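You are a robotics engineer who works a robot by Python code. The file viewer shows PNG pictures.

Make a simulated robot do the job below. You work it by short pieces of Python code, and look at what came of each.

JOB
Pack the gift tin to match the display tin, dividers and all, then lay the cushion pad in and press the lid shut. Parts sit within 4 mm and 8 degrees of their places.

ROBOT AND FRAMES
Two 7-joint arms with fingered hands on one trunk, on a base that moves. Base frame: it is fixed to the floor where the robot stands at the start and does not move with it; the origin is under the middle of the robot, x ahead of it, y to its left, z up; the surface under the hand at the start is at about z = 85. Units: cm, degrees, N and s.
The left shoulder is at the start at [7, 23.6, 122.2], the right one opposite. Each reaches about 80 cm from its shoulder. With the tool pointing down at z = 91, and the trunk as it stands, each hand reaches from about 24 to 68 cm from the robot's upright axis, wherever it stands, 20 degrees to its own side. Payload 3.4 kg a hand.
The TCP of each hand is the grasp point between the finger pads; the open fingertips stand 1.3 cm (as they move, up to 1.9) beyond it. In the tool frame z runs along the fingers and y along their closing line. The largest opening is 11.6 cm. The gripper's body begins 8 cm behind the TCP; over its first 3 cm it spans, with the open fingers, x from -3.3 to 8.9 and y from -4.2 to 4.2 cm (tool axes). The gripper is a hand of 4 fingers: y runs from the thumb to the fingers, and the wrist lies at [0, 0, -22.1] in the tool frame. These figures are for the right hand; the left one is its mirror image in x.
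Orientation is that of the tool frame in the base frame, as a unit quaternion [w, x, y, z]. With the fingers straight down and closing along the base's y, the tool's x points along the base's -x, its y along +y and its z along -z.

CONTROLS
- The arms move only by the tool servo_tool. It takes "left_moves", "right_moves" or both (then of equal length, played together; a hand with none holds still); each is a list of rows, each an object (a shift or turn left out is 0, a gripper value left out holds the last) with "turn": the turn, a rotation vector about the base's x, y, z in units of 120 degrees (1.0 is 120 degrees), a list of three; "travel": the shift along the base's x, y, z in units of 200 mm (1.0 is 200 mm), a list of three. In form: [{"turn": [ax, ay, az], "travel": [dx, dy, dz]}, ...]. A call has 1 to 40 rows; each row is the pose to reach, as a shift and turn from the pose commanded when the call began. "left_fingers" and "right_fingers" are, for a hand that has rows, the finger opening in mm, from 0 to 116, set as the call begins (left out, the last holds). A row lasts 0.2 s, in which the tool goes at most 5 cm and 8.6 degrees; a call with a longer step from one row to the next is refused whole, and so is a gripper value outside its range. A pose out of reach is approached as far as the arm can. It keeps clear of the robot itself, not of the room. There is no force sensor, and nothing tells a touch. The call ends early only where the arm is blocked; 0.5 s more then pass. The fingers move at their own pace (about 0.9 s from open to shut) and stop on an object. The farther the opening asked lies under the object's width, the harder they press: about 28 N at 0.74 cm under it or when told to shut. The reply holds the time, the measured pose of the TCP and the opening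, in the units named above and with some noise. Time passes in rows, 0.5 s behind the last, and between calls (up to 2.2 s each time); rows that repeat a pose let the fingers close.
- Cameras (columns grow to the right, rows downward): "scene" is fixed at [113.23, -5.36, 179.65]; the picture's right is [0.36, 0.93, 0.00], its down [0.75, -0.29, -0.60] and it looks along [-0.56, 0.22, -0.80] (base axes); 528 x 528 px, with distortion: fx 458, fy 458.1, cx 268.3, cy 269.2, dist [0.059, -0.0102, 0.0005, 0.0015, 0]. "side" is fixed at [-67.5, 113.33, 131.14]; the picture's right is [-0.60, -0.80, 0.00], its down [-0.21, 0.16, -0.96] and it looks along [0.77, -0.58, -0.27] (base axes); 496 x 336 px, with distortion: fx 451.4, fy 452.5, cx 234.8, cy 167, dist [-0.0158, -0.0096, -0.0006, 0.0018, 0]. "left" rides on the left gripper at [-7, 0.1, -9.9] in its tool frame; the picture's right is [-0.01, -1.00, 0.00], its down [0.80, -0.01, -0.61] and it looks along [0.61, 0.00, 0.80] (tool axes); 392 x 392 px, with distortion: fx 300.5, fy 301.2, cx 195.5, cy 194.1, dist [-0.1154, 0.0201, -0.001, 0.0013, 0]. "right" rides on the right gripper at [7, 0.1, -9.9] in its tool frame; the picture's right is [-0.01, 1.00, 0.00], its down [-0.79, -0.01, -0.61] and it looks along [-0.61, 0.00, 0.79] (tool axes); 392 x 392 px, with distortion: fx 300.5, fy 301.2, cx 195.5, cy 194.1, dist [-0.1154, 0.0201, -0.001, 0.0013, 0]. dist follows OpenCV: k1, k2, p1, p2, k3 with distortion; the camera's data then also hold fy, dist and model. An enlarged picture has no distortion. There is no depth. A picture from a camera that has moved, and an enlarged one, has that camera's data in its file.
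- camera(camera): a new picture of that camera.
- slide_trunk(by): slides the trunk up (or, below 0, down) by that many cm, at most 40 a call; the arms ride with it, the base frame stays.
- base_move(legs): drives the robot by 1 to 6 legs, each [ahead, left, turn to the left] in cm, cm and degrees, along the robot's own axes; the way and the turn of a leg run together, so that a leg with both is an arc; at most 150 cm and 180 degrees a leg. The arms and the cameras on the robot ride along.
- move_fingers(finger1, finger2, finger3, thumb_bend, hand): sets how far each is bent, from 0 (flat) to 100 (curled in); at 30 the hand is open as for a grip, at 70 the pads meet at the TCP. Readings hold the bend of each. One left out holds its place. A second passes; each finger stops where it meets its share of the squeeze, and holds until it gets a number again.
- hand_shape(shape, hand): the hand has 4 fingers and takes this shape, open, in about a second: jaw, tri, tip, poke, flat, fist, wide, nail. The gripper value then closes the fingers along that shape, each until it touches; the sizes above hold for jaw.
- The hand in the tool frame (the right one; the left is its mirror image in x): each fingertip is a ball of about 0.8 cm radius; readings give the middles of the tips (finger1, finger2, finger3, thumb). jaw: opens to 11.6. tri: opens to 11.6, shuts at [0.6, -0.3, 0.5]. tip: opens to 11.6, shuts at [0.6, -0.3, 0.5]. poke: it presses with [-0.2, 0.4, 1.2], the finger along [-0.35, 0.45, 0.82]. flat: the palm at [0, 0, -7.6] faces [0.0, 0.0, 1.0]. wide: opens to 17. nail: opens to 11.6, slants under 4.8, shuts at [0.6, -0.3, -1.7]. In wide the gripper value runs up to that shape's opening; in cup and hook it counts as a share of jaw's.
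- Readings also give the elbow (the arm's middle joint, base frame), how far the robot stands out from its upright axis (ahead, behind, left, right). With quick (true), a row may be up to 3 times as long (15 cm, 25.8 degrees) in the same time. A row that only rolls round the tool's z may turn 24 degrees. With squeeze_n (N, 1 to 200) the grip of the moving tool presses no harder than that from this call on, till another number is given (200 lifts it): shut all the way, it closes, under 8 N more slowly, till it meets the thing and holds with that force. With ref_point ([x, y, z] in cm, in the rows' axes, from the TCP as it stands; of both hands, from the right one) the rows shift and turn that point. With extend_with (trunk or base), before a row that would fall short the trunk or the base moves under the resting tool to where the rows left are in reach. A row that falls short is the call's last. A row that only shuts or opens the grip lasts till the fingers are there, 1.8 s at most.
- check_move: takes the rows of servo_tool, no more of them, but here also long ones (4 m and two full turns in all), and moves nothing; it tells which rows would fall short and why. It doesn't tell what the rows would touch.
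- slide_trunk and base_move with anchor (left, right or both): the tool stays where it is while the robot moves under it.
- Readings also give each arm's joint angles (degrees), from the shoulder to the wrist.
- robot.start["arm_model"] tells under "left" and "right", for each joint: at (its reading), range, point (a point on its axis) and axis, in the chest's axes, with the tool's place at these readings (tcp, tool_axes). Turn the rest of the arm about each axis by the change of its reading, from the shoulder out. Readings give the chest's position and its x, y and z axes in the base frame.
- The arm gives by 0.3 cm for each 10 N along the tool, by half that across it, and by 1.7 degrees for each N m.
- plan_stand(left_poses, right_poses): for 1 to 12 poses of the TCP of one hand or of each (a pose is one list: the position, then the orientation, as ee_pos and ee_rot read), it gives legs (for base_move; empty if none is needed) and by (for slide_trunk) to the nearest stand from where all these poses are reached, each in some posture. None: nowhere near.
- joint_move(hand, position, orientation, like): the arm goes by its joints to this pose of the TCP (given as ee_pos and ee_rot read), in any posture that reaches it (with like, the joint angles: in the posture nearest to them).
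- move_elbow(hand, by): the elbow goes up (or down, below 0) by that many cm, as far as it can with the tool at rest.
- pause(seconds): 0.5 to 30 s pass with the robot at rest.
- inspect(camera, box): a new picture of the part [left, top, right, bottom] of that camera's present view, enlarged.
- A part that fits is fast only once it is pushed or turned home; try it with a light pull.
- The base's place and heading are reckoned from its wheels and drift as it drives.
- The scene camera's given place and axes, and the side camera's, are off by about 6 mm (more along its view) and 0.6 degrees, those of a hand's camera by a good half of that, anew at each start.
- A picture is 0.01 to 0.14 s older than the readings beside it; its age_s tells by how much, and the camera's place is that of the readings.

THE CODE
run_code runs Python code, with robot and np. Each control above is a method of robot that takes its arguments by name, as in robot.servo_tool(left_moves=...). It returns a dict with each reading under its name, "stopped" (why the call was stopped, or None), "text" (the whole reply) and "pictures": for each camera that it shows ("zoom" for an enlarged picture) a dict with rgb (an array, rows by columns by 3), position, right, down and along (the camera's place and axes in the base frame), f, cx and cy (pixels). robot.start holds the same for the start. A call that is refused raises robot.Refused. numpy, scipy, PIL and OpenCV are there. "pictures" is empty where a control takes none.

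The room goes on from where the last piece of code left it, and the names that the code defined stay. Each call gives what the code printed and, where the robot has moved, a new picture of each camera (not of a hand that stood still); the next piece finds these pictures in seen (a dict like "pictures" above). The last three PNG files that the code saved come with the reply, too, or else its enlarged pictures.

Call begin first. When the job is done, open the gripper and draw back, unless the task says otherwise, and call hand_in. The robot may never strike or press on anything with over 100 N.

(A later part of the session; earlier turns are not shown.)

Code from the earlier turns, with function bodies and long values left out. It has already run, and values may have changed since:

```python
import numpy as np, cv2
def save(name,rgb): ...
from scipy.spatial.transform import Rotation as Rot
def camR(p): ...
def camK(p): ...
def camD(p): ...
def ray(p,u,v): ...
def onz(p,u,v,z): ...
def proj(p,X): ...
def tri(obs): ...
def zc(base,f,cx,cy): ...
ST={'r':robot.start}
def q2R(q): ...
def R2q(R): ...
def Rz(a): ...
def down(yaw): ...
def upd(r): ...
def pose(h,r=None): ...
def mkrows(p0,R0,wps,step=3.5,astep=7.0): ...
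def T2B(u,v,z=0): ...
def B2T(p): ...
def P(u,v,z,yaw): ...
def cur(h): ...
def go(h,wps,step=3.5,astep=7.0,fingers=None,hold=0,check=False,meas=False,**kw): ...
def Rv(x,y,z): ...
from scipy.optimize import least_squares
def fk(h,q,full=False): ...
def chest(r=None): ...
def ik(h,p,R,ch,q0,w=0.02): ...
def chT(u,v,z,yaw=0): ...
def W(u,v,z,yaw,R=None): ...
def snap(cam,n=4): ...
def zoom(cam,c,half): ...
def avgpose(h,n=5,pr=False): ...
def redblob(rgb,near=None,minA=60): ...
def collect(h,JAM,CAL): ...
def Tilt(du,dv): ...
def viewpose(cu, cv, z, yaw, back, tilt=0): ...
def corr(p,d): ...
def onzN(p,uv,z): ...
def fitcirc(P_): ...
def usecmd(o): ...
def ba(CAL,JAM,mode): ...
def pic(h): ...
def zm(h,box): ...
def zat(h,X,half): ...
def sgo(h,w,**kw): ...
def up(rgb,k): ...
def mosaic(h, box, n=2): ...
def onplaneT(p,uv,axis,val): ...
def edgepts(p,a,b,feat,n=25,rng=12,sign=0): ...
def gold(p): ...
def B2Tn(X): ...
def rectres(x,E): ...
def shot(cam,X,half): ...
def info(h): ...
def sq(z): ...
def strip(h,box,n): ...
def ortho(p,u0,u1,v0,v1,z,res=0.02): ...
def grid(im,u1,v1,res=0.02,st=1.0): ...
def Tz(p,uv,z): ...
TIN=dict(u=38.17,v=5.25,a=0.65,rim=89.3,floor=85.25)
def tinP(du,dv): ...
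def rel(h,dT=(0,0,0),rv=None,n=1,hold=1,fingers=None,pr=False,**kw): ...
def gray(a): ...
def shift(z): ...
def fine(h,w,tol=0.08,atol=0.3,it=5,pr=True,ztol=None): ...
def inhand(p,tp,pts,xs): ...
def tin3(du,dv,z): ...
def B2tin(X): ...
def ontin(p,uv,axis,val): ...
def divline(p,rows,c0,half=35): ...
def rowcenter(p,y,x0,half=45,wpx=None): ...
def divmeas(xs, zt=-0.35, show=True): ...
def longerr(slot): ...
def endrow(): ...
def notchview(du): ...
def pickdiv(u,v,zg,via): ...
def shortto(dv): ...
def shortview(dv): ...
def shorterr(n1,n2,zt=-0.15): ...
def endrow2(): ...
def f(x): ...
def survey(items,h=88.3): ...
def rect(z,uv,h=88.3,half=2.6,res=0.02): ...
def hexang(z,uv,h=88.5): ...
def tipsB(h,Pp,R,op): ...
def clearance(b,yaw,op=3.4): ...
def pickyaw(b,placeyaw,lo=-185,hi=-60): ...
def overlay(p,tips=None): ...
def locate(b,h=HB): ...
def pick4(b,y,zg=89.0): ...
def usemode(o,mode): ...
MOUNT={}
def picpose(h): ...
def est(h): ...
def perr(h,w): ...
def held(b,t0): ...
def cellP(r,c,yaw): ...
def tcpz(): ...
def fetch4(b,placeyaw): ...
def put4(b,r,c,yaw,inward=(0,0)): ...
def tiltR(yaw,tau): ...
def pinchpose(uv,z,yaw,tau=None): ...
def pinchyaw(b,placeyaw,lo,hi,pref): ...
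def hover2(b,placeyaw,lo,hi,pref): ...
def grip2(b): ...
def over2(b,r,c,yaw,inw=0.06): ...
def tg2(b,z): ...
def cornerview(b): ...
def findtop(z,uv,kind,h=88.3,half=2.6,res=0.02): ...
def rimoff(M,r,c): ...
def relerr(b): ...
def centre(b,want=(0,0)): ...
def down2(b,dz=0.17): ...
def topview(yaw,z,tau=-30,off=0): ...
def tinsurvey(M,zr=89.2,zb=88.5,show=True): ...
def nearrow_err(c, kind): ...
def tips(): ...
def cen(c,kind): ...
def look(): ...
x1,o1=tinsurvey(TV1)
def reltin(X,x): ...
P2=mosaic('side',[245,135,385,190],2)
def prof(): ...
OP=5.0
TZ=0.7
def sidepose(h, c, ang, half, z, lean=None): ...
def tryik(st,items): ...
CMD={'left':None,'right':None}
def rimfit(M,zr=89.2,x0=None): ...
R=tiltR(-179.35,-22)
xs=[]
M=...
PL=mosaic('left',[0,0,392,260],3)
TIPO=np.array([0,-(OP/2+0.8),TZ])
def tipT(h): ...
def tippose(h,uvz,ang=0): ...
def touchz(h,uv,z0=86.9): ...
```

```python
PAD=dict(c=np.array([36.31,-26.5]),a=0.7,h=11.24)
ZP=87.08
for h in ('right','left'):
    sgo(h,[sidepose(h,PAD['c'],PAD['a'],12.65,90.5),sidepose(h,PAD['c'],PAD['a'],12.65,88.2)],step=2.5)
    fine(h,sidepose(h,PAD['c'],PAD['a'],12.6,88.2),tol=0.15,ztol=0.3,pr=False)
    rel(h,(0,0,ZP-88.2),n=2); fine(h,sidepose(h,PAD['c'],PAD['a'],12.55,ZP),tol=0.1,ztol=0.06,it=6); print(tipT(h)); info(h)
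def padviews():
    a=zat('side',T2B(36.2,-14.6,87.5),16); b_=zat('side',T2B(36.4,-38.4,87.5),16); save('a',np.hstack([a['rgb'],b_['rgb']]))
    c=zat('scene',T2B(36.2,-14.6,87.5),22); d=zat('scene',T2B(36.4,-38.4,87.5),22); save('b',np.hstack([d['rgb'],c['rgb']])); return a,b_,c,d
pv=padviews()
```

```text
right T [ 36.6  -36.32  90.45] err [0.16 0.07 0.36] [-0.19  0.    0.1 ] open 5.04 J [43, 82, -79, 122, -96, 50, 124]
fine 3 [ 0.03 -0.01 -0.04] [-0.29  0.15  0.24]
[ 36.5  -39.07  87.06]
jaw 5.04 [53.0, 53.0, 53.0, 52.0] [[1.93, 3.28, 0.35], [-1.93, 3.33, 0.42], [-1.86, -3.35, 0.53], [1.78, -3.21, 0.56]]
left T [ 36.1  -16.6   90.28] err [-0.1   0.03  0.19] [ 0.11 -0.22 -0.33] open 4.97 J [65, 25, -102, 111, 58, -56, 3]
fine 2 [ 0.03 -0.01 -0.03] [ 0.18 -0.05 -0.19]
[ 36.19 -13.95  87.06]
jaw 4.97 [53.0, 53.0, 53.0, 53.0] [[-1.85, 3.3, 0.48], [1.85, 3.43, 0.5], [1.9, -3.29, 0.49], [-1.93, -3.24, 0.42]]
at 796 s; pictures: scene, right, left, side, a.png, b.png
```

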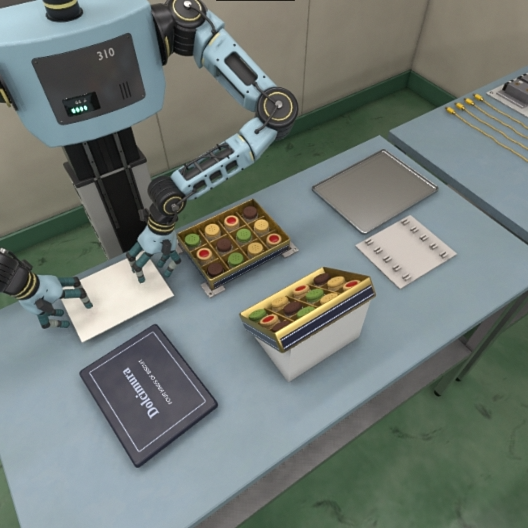

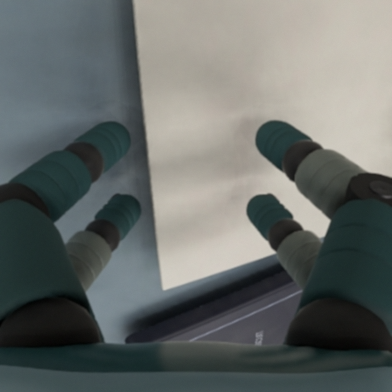

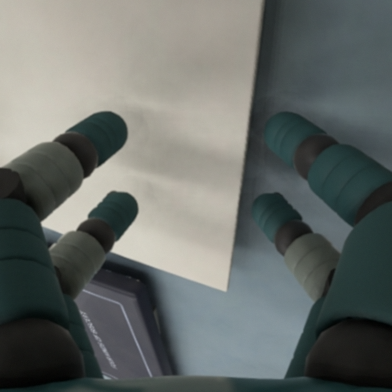

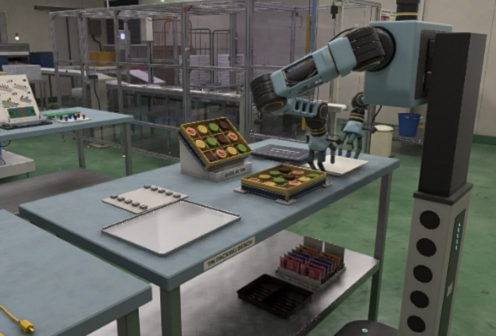

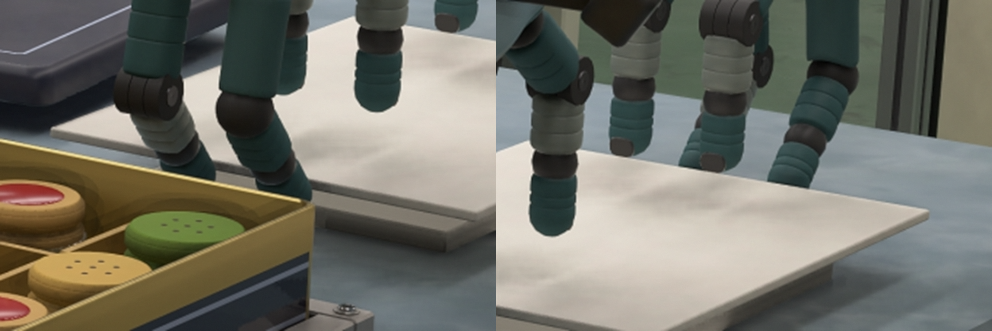

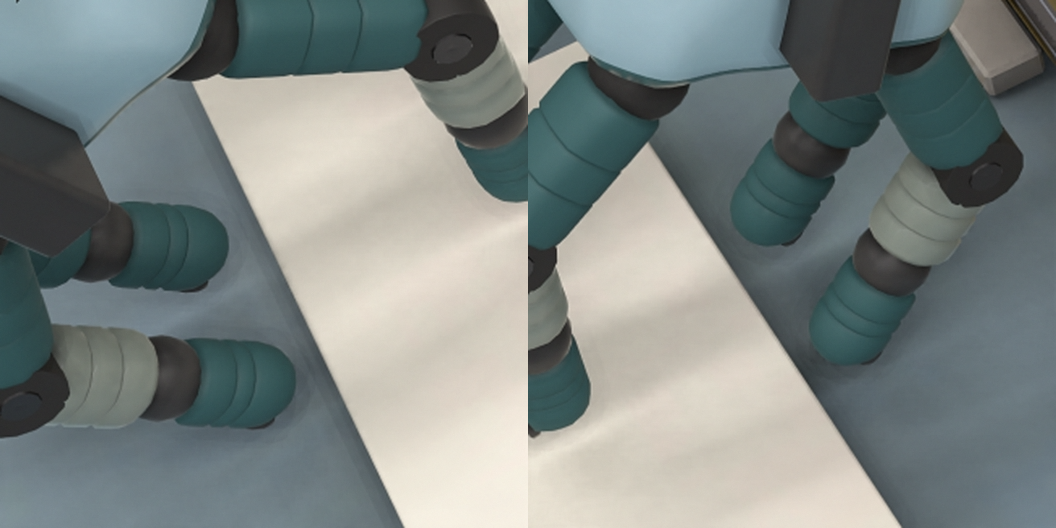

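```python
HS=('left','right')
def tipc(h): p,R=cur(h); return p+R.apply(TIPO)
def rel2(dT=(0,0,0),rv=(0,0,0),sq=0.0,n=None,hold=1,pr=True,check=True,wps=None):
    # rigid move of both hands about the middle between their tips; sq closes each hand in by that much
    c=(tipc('left')+tipc('right'))/2; ax=tipc('left')-tipc('right'); ax[2]=0; ax/=np.linalg.norm(ax)
    d=T2B(*dT); w=np.radians(T2B(*rv))
    if n is None: n=max(1,int(np.ceil(max(np.linalg.norm(d)/1.5,np.linalg.norm(rv)/3.0))))
    a={}; new={}
    for h,sg in (('left',-1),('right',1)):
        p0,R0=cur(h); rows=[]
        for i in range(1,n+1):
            s=i/n
            if n>=6: s=0.5*s+0.5*(0.5-0.5*np.cos(np.pi*s))
            D=Rot.from_rotvec(w*s); p=c+d*s+D.apply(p0+sg*ax*sq*s-c)
            rows.append({'travel':[float(x) for x in (p-p0)/20],'turn':[float(x) for x in np.degrees(w*s)/120]})
        a[h+'_moves']=rows+[rows[-1]]*hold; new[h]=(p,D*R0)
    if check:
        r=robot.check_move(**a)
        if 'fall short' in r['text']: print(r['text']); raise RuntimeError('short')
    r=upd(robot.servo_tool(**a)); CMD.update(new)
    if r.get('stopped') or 'out of reach' in r['text']: print(r['text']); raise RuntimeError('stopped')
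    if pr: state2()
    return r
def state2():
    m={h:pose(h)[0]+pose(h)[1].apply(TIPO) for h in HS}
    print('L',B2T(m['left']),'R',B2T(m['right']),'span',np.linalg.norm(m['left']-m['right']).round(2),'cmd',np.linalg.norm(tipc('left')-tipc('right')).round(2),'open',ST['r']['left_opening'],ST['r']['right_opening'],'outer y',[np.round(np.array(ST['r'][h+'_fingertips'])[2:,1],2).tolist() for h in HS])
state2()
for s_ in (0.4,0.2,0.15,0.15): rel2(sq=s_,n=2)
pv=padviews()
save('c',np.hstack([zm('right',[80,90,210,260])['rgb'],zm('left',[190,90,320,260])['rgb']]))
```

```text
L [ 36.24 -13.98  87.2 ] R [ 36.51 -39.09  87.08] span 25.12 cmd 25.25 open 4.97 5.04 outer y [[-3.29, -3.24], [-3.35, -3.21]]
L [ 36.3  -14.3   87.17] R [ 36.35 -38.72  86.94] span 24.43 cmd 24.45 open 4.97 5.04 outer y [[-3.29, -3.24], [-3.35, -3.21]]
L [ 36.34 -14.72  87.29] R [ 36.38 -38.51  87.  ] span 23.79 cmd 24.05 open 4.97 5.05 outer y [[-3.29, -3.24], [-3.35, -3.21]]
L [ 36.23 -14.65  87.26] R [ 36.35 -38.47  87.04] span 23.82 cmd 23.75 open 5.05 5.05 outer y [[-3.35, -3.45], [-3.39, -3.43]]
L [ 36.18 -14.76  87.26] R [ 36.48 -38.39  87.09] span 23.63 cmd 23.45 open 5.11 5.08 outer y [[-3.35, -3.39], [-3.42, -3.45]]
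at 800 s; pictures: scene, right, left, side, a.png, b.png, c.png
```

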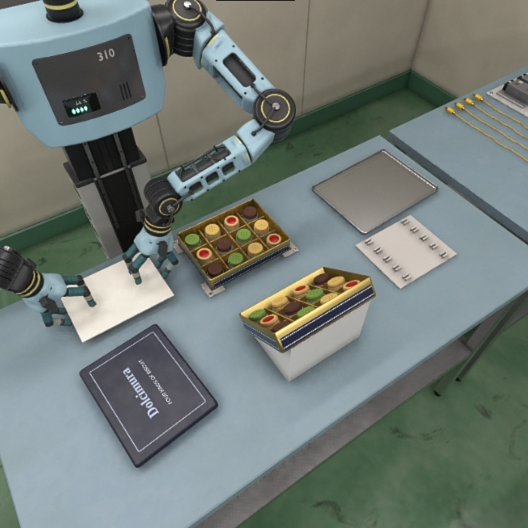

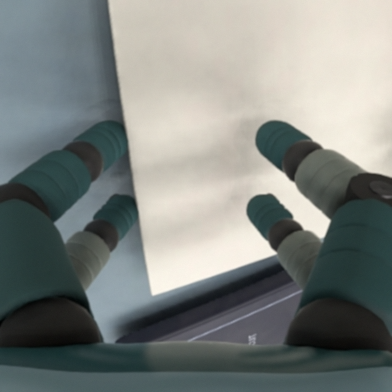

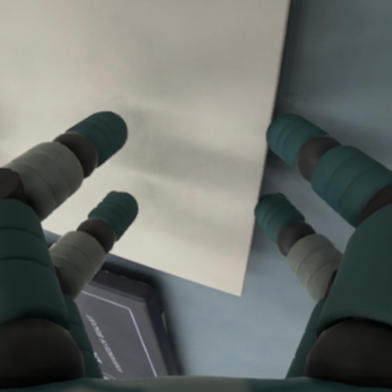

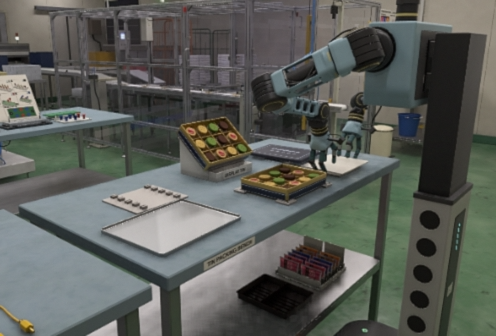

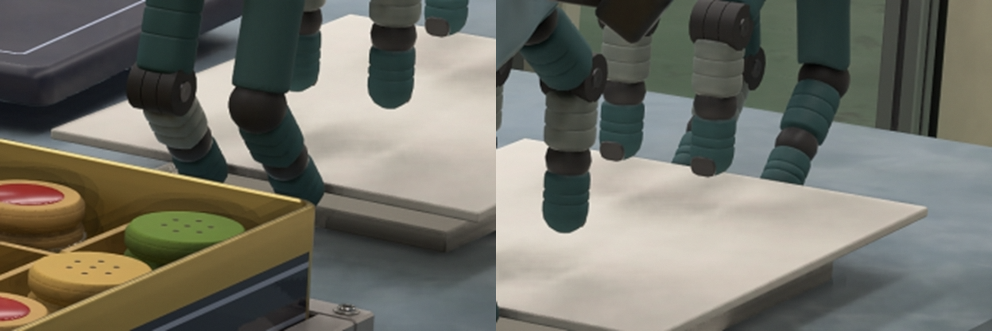

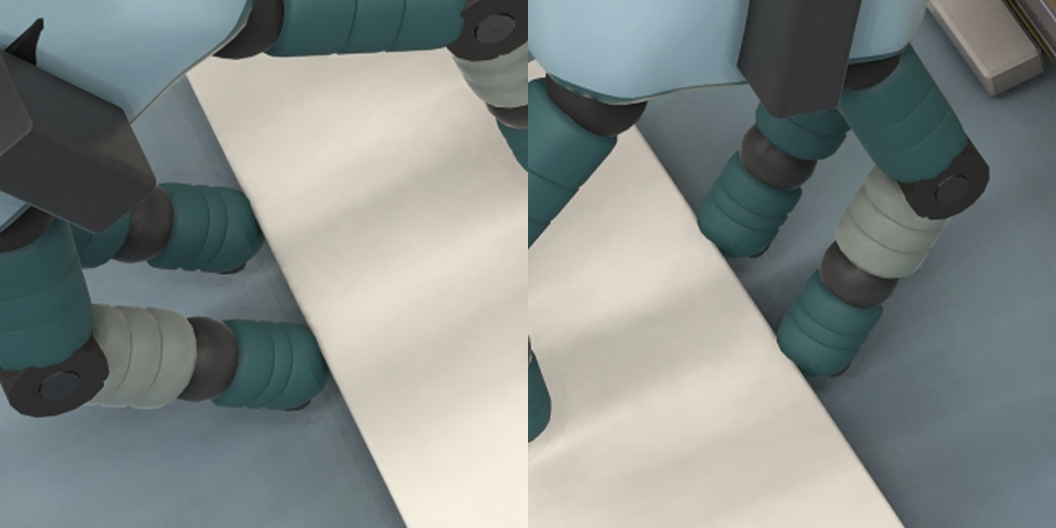

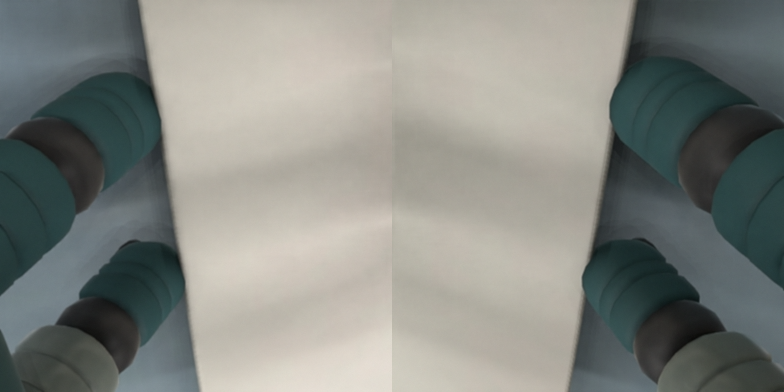

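```python
def hv(): return np.hstack([zm('right',[80,150,220,330])['rgb'],zm('left',[180,150,320,330])['rgb']])
rel2(sq=0.1,n=1); h0=hv()
rel2((0,0,0.8),n=3); h1=hv(); pv=padviews()
upd(robot.pause(seconds=2)); h2=hv()
save('c',np.hstack([h0,h1,h2])[:,:]); 
```

```text
L [ 36.21 -14.71  87.33] R [ 36.41 -38.29  87.  ] span 23.58 cmd 23.25 open 5.06 5.03 outer y [[-3.38, -3.38], [-3.42, -3.4]]
L [ 36.27 -14.78  87.94] R [ 36.6  -38.25  87.92] span 23.47 cmd 23.25 open 5.03 4.96 outer y [[-3.38, -3.33], [-3.32, -3.27]]
at 804 s; pictures: scene, right, left, side, a.png, b.png
```

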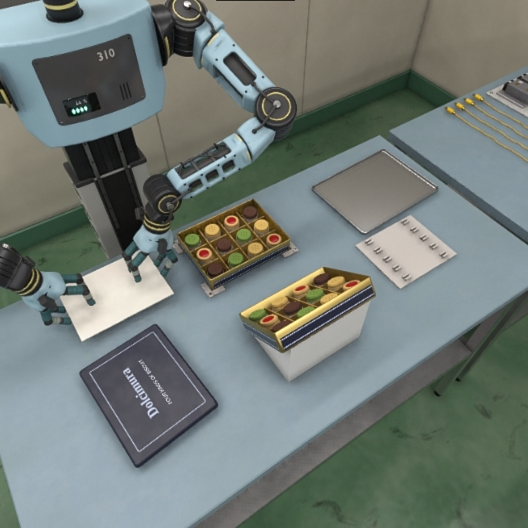

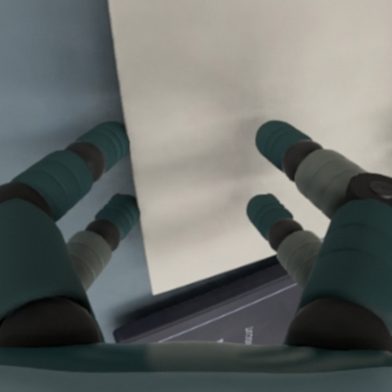

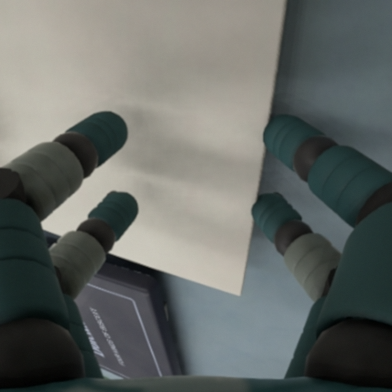

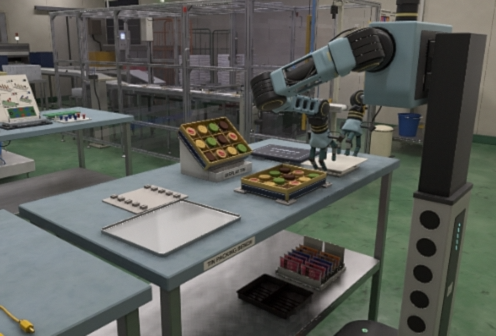

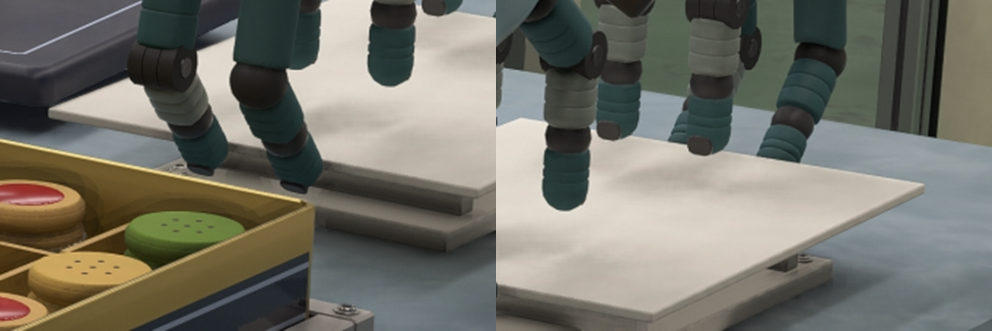

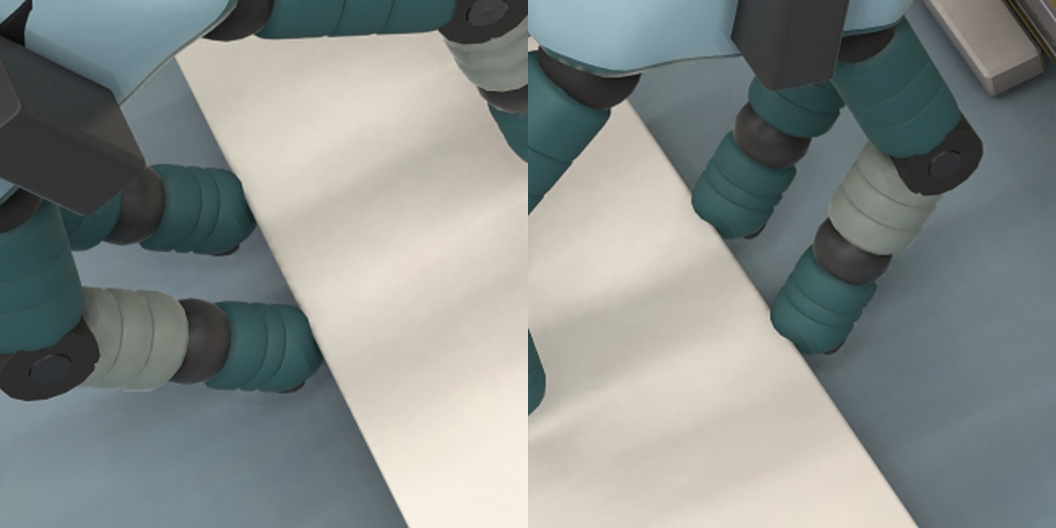

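```python
def span():
    m={h:pose(h)[0]+pose(h)[1].apply(TIPO) for h in HS}; return np.linalg.norm(m['left']-m['right'])
rel2((0,0,3.3),n=5)
ims=[hv()]
for i in range(5):
    rel2((0.36,6.36,0),n=7)
    if span()>23.75: rel2(sq=0.08,n=1)
    if i in (2,4): ims.append(hv())
save('a',np.hstack([cv2.resize(i_,None,fx=0.65,fy=0.65) for i_ in ims]))
Z1=mosaic('scene',[168,190,304,300],2); save('b',Z1['rgb'])
SZ=mosaic('side',[232,150,334,208],2); save('c',SZ['rgb'])
```

```text
L [ 36.29 -14.75  91.13] R [ 36.64 -38.37  91.07] span 23.63 cmd 23.25 open 5.01 4.97 outer y [[-3.41, -3.41], [-3.29, -3.27]]
L [36.56 -8.41 91.22] R [ 36.8  -31.91  91.2 ] span 23.51 cmd 23.25 open 4.97 4.96 outer y [[-3.29, -3.31], [-3.29, -3.27]]
L [37.   -1.98 91.3 ] R [ 37.28 -25.48  91.14] span 23.49 cmd 23.25 open 4.98 4.98 outer y [[-3.29, -3.31], [-3.25, -3.27]]
L [37.31  4.38 91.36] R [ 37.63 -19.29  91.09] span 23.67 cmd 23.25 open 4.96 4.94 outer y [[-3.29, -3.32], [-3.15, -3.16]]
L [37.79 10.79 91.19] R [ 37.69 -12.89  91.2 ] span 23.68 cmd 23.25 open 4.97 4.98 outer y [[-3.29, -3.36], [-3.3, -3.21]]
L [38.17 16.61 91.05] R [38.21 -6.29 91.14] span 22.9 cmd 23.25 open 4.9 4.99 outer y [[-3.29, -3.35], [-3.25, -3.28]]
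at 817 s; pictures: scene, right, left, side, a.png, b.png, c.png
```

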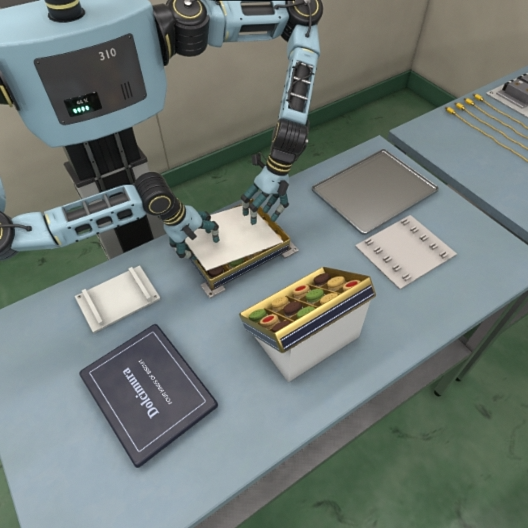

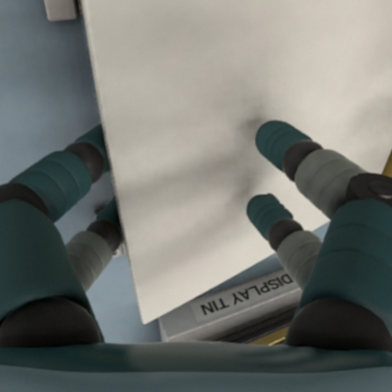

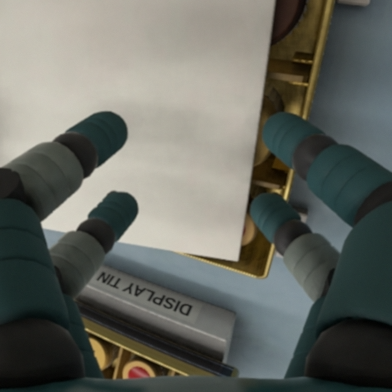

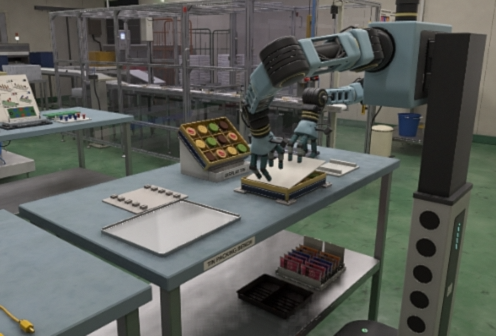

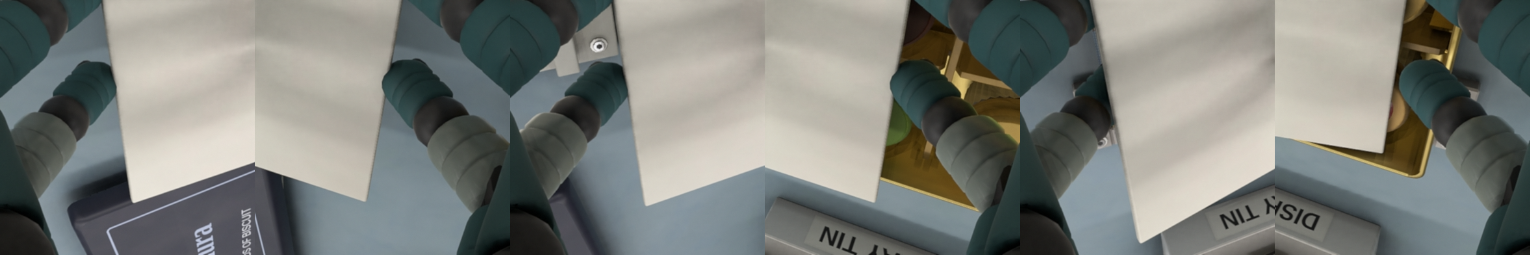

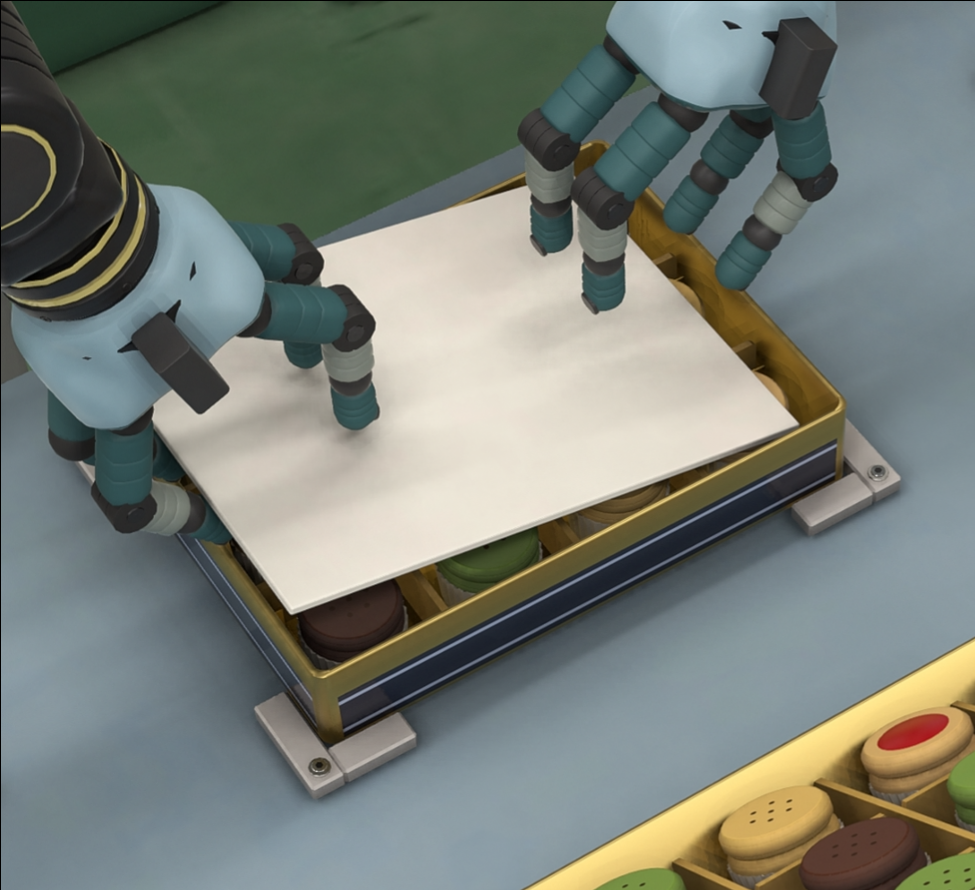

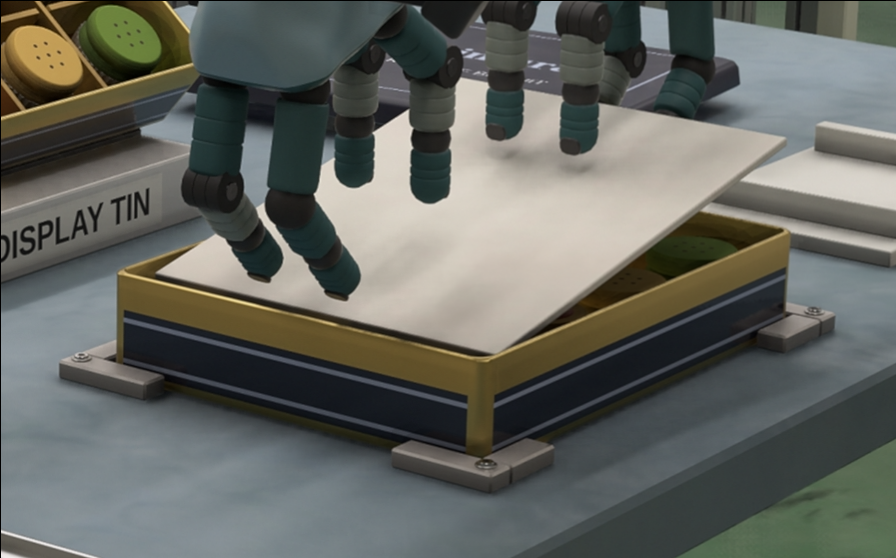

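```python
print(ST['r']['left_joint angles'],ST['r']['right_joint angles'])
for n,a,b_ in [('far-left',(799,424),(156,273))]:
    X,e=tri([(Z1,*a),(SZ,*b_)]); print(n,B2tin(X),e)
RP=mosaic('right',[40,0,392,352],2); LP=mosaic('left',[170,0,392,300],3)
X,e=tri([(Z1,292,610),(SZ,470,73)]); 
for z in (88.8,89.0): print('near-left by side',ontin(SZ,(490,353),2,z),'far-left by scene',ontin(Z1,(799,424),2,z))
for z in (92.3,92.6,92.9): print('far-right',ontin(Z1,(292,610),2,z),'near-right',ontin(SZ,(786,138),2,z))
BP={k:np.array(v) for k,v in o1.items()}; BP[(1,1.5)]=np.array([0.06,-0.12])
def drawb(p,off=(0,0)):
    im=p['rgb'].copy()
    for (r,c),d in BP.items():
        for t in np.linspace(0,6.283,48):
            q=proj(p,tin3(r*5.93+d[0]+off[0]+1.97*np.cos(t),c*5.93+d[1]+off[1]+1.97*np.sin(t),88.25))[0]
            if abs(q).max()<3000: cv2.circle(im,(int(round(q[0])),int(round(q[1]))),1,(0,255,255),-1)
    return im
save('a',drawb(LP,(-0.1,0.15))); save('b',drawb(Z1,(-0.1,0.0))); save('c',RP['rgb'])
```

```text
[69.2, 83.5, -100.9, 123.0, 89.2, -51.1, -55.6] [53.6, 20.2, -84.9, 106.6, -122.2, 70.3, 172.6]
far-left [ 8.28 10.02 88.95] [0.01, 0.01]
near-left by side [-7.94  9.68 88.8 ] far-left by scene [ 8.17 10.09 88.8 ]
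near-left by side [-8.28 10.21 89.  ] far-left by scene [ 8.31  9.99 89.  ]
far-right [  7.71 -11.95  92.3 ] near-right [ -6.73 -15.16  92.3 ]
far-right [  7.92 -12.03  92.6 ] near-right [ -7.3  -14.11  92.6 ]
far-right [  8.14 -12.12  92.9 ] near-right [ -7.86 -13.06  92.9 ]
at 817 s; pictures: a.png, b.png, c.png
```

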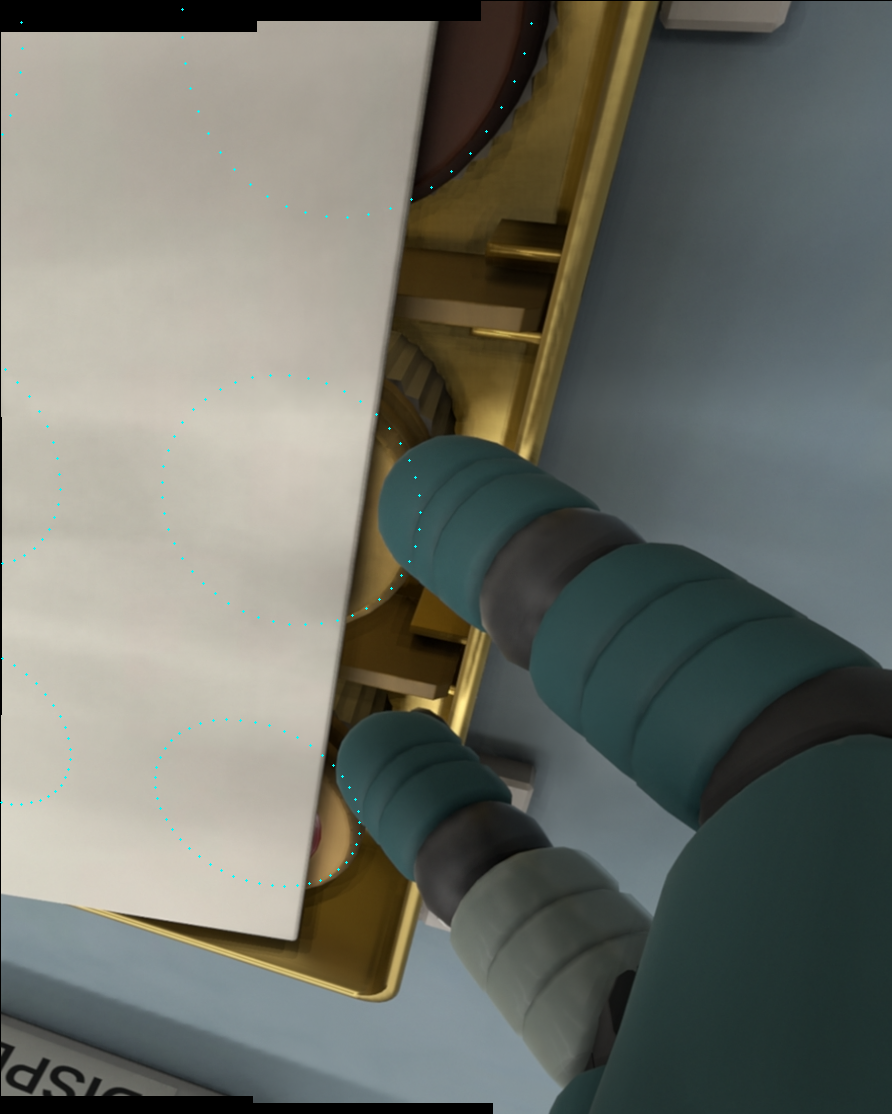

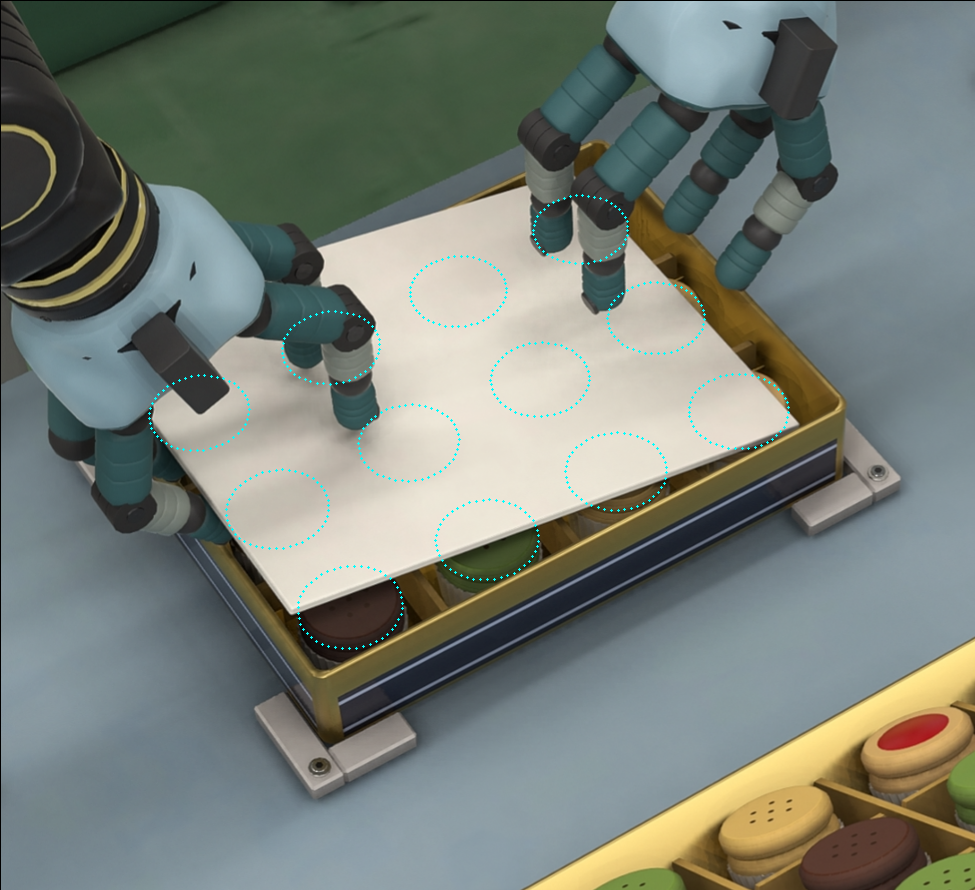

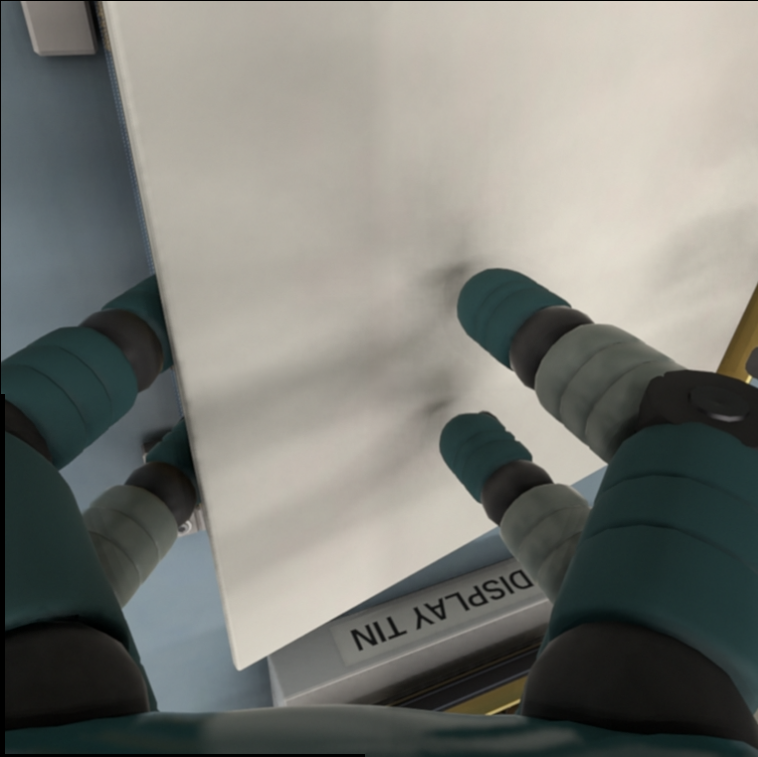

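```python
def ikfix(h,p,R,ch,q0,j,val):
    c,CR=ch; pc=CR.T@(np.array(p)-c); Rc=CR.T@R.as_matrix()
    def f(q):
        P_,RR=fk(h,q); return np.r_[P_-pc,np.degrees(cv2.Rodrigues(RR@Rc.T)[0].ravel())*0.4,q[j]-val]
    return least_squares(f,q0).x
q=np.array(ST['r']['right_joint angles']); ch=chest()
for j1 in (20,30,40,53,65,80,95):
    qq=ikfix('right',*pose('right'),ch,q,0,j1); print(np.round(qq).astype(int),B2T(ch[0]+ch[1]@fk('right',qq,True)[2][3]))
print(ST['r']['right_elbow'],ST['r']['chest position'])
```

```text
[  20    7  -52  106 -147   93  150] [ 22.   -35.84 104.72]
[  30   13  -62  106 -138   87  158] [ 25.74 -38.64 107.  ]
[  40   17  -72  106 -130   80  165] [ 28.96 -40.44 109.85]
[  53   20  -84  106 -122   71  172] [ 32.45 -41.58 114.07]
[  65   20  -96  106 -116   62  177] [ 35.02 -41.59 118.36]
[  80   17 -110  106 -108   49  183] [ 37.36 -40.21 124.24]
[  95    9 -125  106  -98   35  188] [ 38.39 -36.92 130.67]
[40.97, -33.9, 114.32] [6.62, -9.9, 129.9]
at 817 s; pictures: none, as the robot has not moved
```

```python
import inspect as _i
import dis
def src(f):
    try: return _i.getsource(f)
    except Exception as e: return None
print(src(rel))
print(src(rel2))
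state2()
m=mosaic('scene',[138,160,334,330],2); 
print(type(m))
```

```text
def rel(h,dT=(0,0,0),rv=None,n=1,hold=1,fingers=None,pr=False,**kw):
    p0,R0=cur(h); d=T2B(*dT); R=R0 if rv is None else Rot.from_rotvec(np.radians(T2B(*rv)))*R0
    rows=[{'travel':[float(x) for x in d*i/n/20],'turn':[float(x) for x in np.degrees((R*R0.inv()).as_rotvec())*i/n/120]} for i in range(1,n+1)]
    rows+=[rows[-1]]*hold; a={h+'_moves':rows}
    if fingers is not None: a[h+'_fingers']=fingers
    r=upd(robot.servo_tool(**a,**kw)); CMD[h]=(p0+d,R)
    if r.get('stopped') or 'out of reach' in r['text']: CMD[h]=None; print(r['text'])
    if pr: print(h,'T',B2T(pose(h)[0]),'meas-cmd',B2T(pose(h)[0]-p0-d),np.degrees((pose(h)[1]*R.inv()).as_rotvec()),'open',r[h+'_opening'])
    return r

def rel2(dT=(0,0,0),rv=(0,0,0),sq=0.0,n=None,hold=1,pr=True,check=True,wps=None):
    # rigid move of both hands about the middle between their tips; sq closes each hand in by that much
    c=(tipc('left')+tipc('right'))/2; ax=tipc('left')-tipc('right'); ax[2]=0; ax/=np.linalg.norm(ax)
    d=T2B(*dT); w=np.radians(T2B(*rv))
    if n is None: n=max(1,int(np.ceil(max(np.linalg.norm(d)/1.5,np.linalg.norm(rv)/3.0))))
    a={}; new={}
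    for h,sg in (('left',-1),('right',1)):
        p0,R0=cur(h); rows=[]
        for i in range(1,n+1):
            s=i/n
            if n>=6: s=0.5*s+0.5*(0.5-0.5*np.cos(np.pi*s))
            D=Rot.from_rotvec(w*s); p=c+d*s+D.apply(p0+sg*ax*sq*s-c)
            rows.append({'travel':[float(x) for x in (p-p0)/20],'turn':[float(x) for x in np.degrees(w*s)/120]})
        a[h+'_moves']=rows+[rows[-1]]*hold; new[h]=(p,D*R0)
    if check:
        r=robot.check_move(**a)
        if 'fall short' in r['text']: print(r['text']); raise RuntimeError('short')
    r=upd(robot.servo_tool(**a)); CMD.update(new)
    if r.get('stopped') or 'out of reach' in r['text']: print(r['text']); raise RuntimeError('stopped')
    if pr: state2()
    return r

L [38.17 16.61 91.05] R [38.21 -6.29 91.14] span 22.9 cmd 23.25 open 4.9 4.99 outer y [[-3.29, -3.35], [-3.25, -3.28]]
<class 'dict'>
at 817 s; pictures: 2527_zoom.png, 2528_zoom.png, 2529_zoom.png
```

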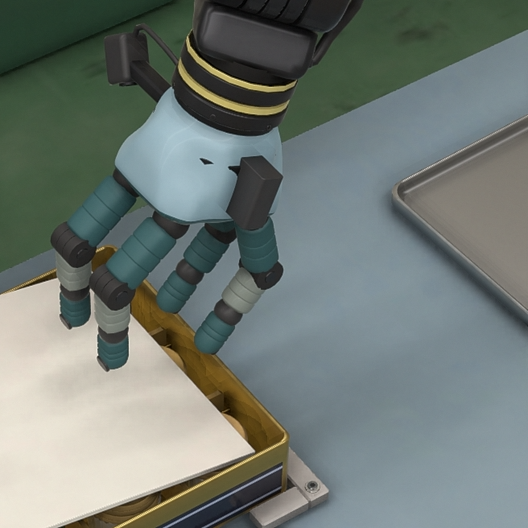

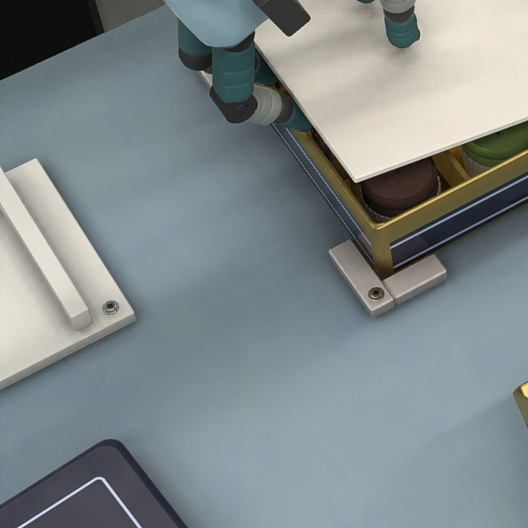

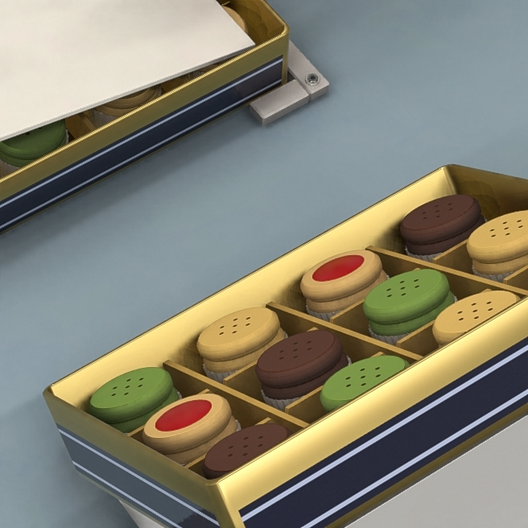

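```python
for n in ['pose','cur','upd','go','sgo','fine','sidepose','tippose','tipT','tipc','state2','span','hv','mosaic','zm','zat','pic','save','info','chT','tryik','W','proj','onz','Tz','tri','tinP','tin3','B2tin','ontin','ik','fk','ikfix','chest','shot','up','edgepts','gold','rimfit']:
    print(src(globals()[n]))
print(TIPO, TIN)
m=mosaic('scene',[138,130,334,330],2); save('a.png',m['rgb'])
m2=mosaic('side',[222,110,344,218],2); save('b.png',m2['rgb'])
```

```text
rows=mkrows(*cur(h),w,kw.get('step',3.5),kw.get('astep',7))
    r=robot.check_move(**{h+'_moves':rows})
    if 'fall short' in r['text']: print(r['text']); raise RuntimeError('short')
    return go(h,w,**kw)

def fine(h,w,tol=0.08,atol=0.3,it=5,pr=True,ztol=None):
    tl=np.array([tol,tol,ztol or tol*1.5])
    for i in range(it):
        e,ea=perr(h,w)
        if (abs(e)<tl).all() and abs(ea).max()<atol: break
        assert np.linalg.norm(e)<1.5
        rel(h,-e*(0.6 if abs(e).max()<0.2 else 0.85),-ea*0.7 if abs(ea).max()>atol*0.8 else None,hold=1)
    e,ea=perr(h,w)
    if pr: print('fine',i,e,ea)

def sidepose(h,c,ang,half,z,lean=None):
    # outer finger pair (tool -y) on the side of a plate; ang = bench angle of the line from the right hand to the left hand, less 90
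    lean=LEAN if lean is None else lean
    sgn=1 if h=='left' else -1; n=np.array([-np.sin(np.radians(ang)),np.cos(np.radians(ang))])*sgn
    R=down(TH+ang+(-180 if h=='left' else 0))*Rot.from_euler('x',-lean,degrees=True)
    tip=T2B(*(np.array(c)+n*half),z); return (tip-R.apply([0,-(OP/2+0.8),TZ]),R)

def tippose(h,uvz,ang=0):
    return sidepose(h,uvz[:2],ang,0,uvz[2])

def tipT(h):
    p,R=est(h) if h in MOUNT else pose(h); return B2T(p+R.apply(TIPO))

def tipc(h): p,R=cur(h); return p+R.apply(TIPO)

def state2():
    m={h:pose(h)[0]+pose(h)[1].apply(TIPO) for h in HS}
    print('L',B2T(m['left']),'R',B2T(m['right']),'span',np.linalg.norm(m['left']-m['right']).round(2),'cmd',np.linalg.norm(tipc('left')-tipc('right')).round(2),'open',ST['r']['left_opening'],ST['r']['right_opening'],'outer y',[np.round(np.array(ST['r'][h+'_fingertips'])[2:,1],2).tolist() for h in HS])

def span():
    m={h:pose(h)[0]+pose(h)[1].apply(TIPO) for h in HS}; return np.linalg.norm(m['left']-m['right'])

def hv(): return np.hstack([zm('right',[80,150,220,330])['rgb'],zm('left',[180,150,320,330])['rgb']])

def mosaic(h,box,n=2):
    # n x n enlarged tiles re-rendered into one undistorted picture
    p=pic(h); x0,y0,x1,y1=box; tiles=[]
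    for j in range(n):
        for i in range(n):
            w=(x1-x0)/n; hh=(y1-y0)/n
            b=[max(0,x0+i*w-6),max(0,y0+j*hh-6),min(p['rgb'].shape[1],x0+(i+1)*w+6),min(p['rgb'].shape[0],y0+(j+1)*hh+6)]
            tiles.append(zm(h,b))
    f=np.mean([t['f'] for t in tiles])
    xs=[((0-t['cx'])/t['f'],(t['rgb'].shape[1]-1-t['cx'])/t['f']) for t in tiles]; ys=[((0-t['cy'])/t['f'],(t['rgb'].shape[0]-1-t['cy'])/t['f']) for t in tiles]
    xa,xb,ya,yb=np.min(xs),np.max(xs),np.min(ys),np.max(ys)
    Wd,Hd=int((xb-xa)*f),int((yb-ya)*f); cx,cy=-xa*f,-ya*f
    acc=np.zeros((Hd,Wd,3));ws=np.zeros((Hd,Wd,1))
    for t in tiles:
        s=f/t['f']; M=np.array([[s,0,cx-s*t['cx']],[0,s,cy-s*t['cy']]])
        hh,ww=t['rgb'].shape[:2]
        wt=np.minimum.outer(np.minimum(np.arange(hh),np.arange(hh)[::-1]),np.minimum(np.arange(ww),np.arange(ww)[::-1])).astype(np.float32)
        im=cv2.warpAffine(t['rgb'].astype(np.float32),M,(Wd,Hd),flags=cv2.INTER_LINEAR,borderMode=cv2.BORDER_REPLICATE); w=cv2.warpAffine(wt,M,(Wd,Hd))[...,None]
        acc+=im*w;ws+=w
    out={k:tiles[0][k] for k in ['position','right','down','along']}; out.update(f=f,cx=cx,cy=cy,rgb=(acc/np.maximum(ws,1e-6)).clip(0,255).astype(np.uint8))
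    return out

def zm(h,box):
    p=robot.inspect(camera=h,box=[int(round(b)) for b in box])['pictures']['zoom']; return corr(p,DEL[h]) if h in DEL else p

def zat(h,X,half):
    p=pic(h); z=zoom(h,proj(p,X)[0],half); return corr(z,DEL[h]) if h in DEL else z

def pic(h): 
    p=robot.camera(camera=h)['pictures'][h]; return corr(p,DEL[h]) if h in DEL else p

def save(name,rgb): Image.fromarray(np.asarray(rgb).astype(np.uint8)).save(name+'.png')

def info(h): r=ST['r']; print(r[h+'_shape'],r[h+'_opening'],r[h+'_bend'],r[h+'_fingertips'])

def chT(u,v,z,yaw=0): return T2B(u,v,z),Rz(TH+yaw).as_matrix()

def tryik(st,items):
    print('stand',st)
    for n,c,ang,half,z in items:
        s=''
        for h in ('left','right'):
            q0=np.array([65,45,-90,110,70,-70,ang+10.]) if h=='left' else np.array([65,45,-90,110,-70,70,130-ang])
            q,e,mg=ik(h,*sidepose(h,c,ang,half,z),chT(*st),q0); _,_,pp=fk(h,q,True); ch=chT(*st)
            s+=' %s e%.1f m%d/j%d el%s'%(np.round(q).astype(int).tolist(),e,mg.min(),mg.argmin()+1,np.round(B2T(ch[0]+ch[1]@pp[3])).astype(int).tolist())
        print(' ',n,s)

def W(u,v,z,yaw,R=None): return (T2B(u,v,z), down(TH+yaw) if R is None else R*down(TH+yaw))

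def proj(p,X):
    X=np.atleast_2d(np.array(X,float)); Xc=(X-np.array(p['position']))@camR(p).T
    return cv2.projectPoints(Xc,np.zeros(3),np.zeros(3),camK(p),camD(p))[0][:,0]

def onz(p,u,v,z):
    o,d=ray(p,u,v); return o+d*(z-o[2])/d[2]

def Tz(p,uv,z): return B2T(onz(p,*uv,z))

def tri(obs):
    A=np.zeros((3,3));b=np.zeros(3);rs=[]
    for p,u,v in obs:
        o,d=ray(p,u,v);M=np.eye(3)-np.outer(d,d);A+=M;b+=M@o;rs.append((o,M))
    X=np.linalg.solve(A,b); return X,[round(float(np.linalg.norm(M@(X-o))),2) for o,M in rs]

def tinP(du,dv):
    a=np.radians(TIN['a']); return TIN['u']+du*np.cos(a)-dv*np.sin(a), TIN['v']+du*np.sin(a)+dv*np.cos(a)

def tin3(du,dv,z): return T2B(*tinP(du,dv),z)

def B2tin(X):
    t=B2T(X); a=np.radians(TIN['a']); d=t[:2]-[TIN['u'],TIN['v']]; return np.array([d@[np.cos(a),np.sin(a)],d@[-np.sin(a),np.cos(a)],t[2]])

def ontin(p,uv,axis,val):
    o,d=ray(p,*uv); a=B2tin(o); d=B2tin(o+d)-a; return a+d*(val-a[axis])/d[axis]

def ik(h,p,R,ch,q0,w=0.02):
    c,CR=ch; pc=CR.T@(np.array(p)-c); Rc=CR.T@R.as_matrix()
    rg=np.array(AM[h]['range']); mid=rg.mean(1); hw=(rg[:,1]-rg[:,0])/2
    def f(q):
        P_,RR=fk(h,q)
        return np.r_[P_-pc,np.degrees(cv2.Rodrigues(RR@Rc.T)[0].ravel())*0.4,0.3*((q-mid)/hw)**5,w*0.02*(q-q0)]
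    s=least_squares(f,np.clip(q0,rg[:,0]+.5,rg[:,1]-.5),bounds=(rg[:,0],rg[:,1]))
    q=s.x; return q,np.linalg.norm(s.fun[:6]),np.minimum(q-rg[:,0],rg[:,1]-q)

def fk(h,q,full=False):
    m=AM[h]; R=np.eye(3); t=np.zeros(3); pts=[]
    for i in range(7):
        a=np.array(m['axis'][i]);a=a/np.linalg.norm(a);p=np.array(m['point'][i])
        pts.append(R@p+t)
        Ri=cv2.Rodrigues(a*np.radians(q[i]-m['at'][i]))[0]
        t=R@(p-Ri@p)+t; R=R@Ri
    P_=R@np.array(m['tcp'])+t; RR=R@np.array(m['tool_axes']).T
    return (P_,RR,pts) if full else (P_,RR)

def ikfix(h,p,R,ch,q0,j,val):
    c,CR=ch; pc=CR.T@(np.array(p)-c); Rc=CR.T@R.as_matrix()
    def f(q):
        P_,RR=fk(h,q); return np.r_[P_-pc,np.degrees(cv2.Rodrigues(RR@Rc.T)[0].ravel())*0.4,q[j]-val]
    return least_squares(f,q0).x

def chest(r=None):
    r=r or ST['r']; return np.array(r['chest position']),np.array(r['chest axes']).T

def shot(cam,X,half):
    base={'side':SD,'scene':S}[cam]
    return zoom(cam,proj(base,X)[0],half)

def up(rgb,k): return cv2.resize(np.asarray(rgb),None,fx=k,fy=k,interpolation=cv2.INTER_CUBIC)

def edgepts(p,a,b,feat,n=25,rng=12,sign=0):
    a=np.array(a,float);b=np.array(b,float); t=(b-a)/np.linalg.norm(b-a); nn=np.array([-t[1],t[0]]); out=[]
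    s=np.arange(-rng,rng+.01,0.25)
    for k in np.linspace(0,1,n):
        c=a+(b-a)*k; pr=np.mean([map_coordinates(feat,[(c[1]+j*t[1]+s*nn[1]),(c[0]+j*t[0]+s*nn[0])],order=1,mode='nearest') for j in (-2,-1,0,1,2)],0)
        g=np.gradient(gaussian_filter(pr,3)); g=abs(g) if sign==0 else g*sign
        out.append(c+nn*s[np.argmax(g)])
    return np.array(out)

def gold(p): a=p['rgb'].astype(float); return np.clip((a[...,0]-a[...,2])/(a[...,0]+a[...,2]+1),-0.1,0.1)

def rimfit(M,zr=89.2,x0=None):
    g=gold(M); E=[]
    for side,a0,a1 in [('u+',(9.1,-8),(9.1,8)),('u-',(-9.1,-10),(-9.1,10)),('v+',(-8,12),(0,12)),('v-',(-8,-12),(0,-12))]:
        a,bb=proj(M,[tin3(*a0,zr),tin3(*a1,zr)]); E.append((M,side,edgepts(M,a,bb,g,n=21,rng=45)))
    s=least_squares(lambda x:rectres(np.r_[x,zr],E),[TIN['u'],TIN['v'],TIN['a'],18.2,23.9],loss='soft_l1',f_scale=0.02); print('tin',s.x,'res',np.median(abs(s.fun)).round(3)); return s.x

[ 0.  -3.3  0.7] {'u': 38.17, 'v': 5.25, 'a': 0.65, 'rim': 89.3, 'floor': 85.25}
at 817 s; pictures: a.png.png, b.png.png
```

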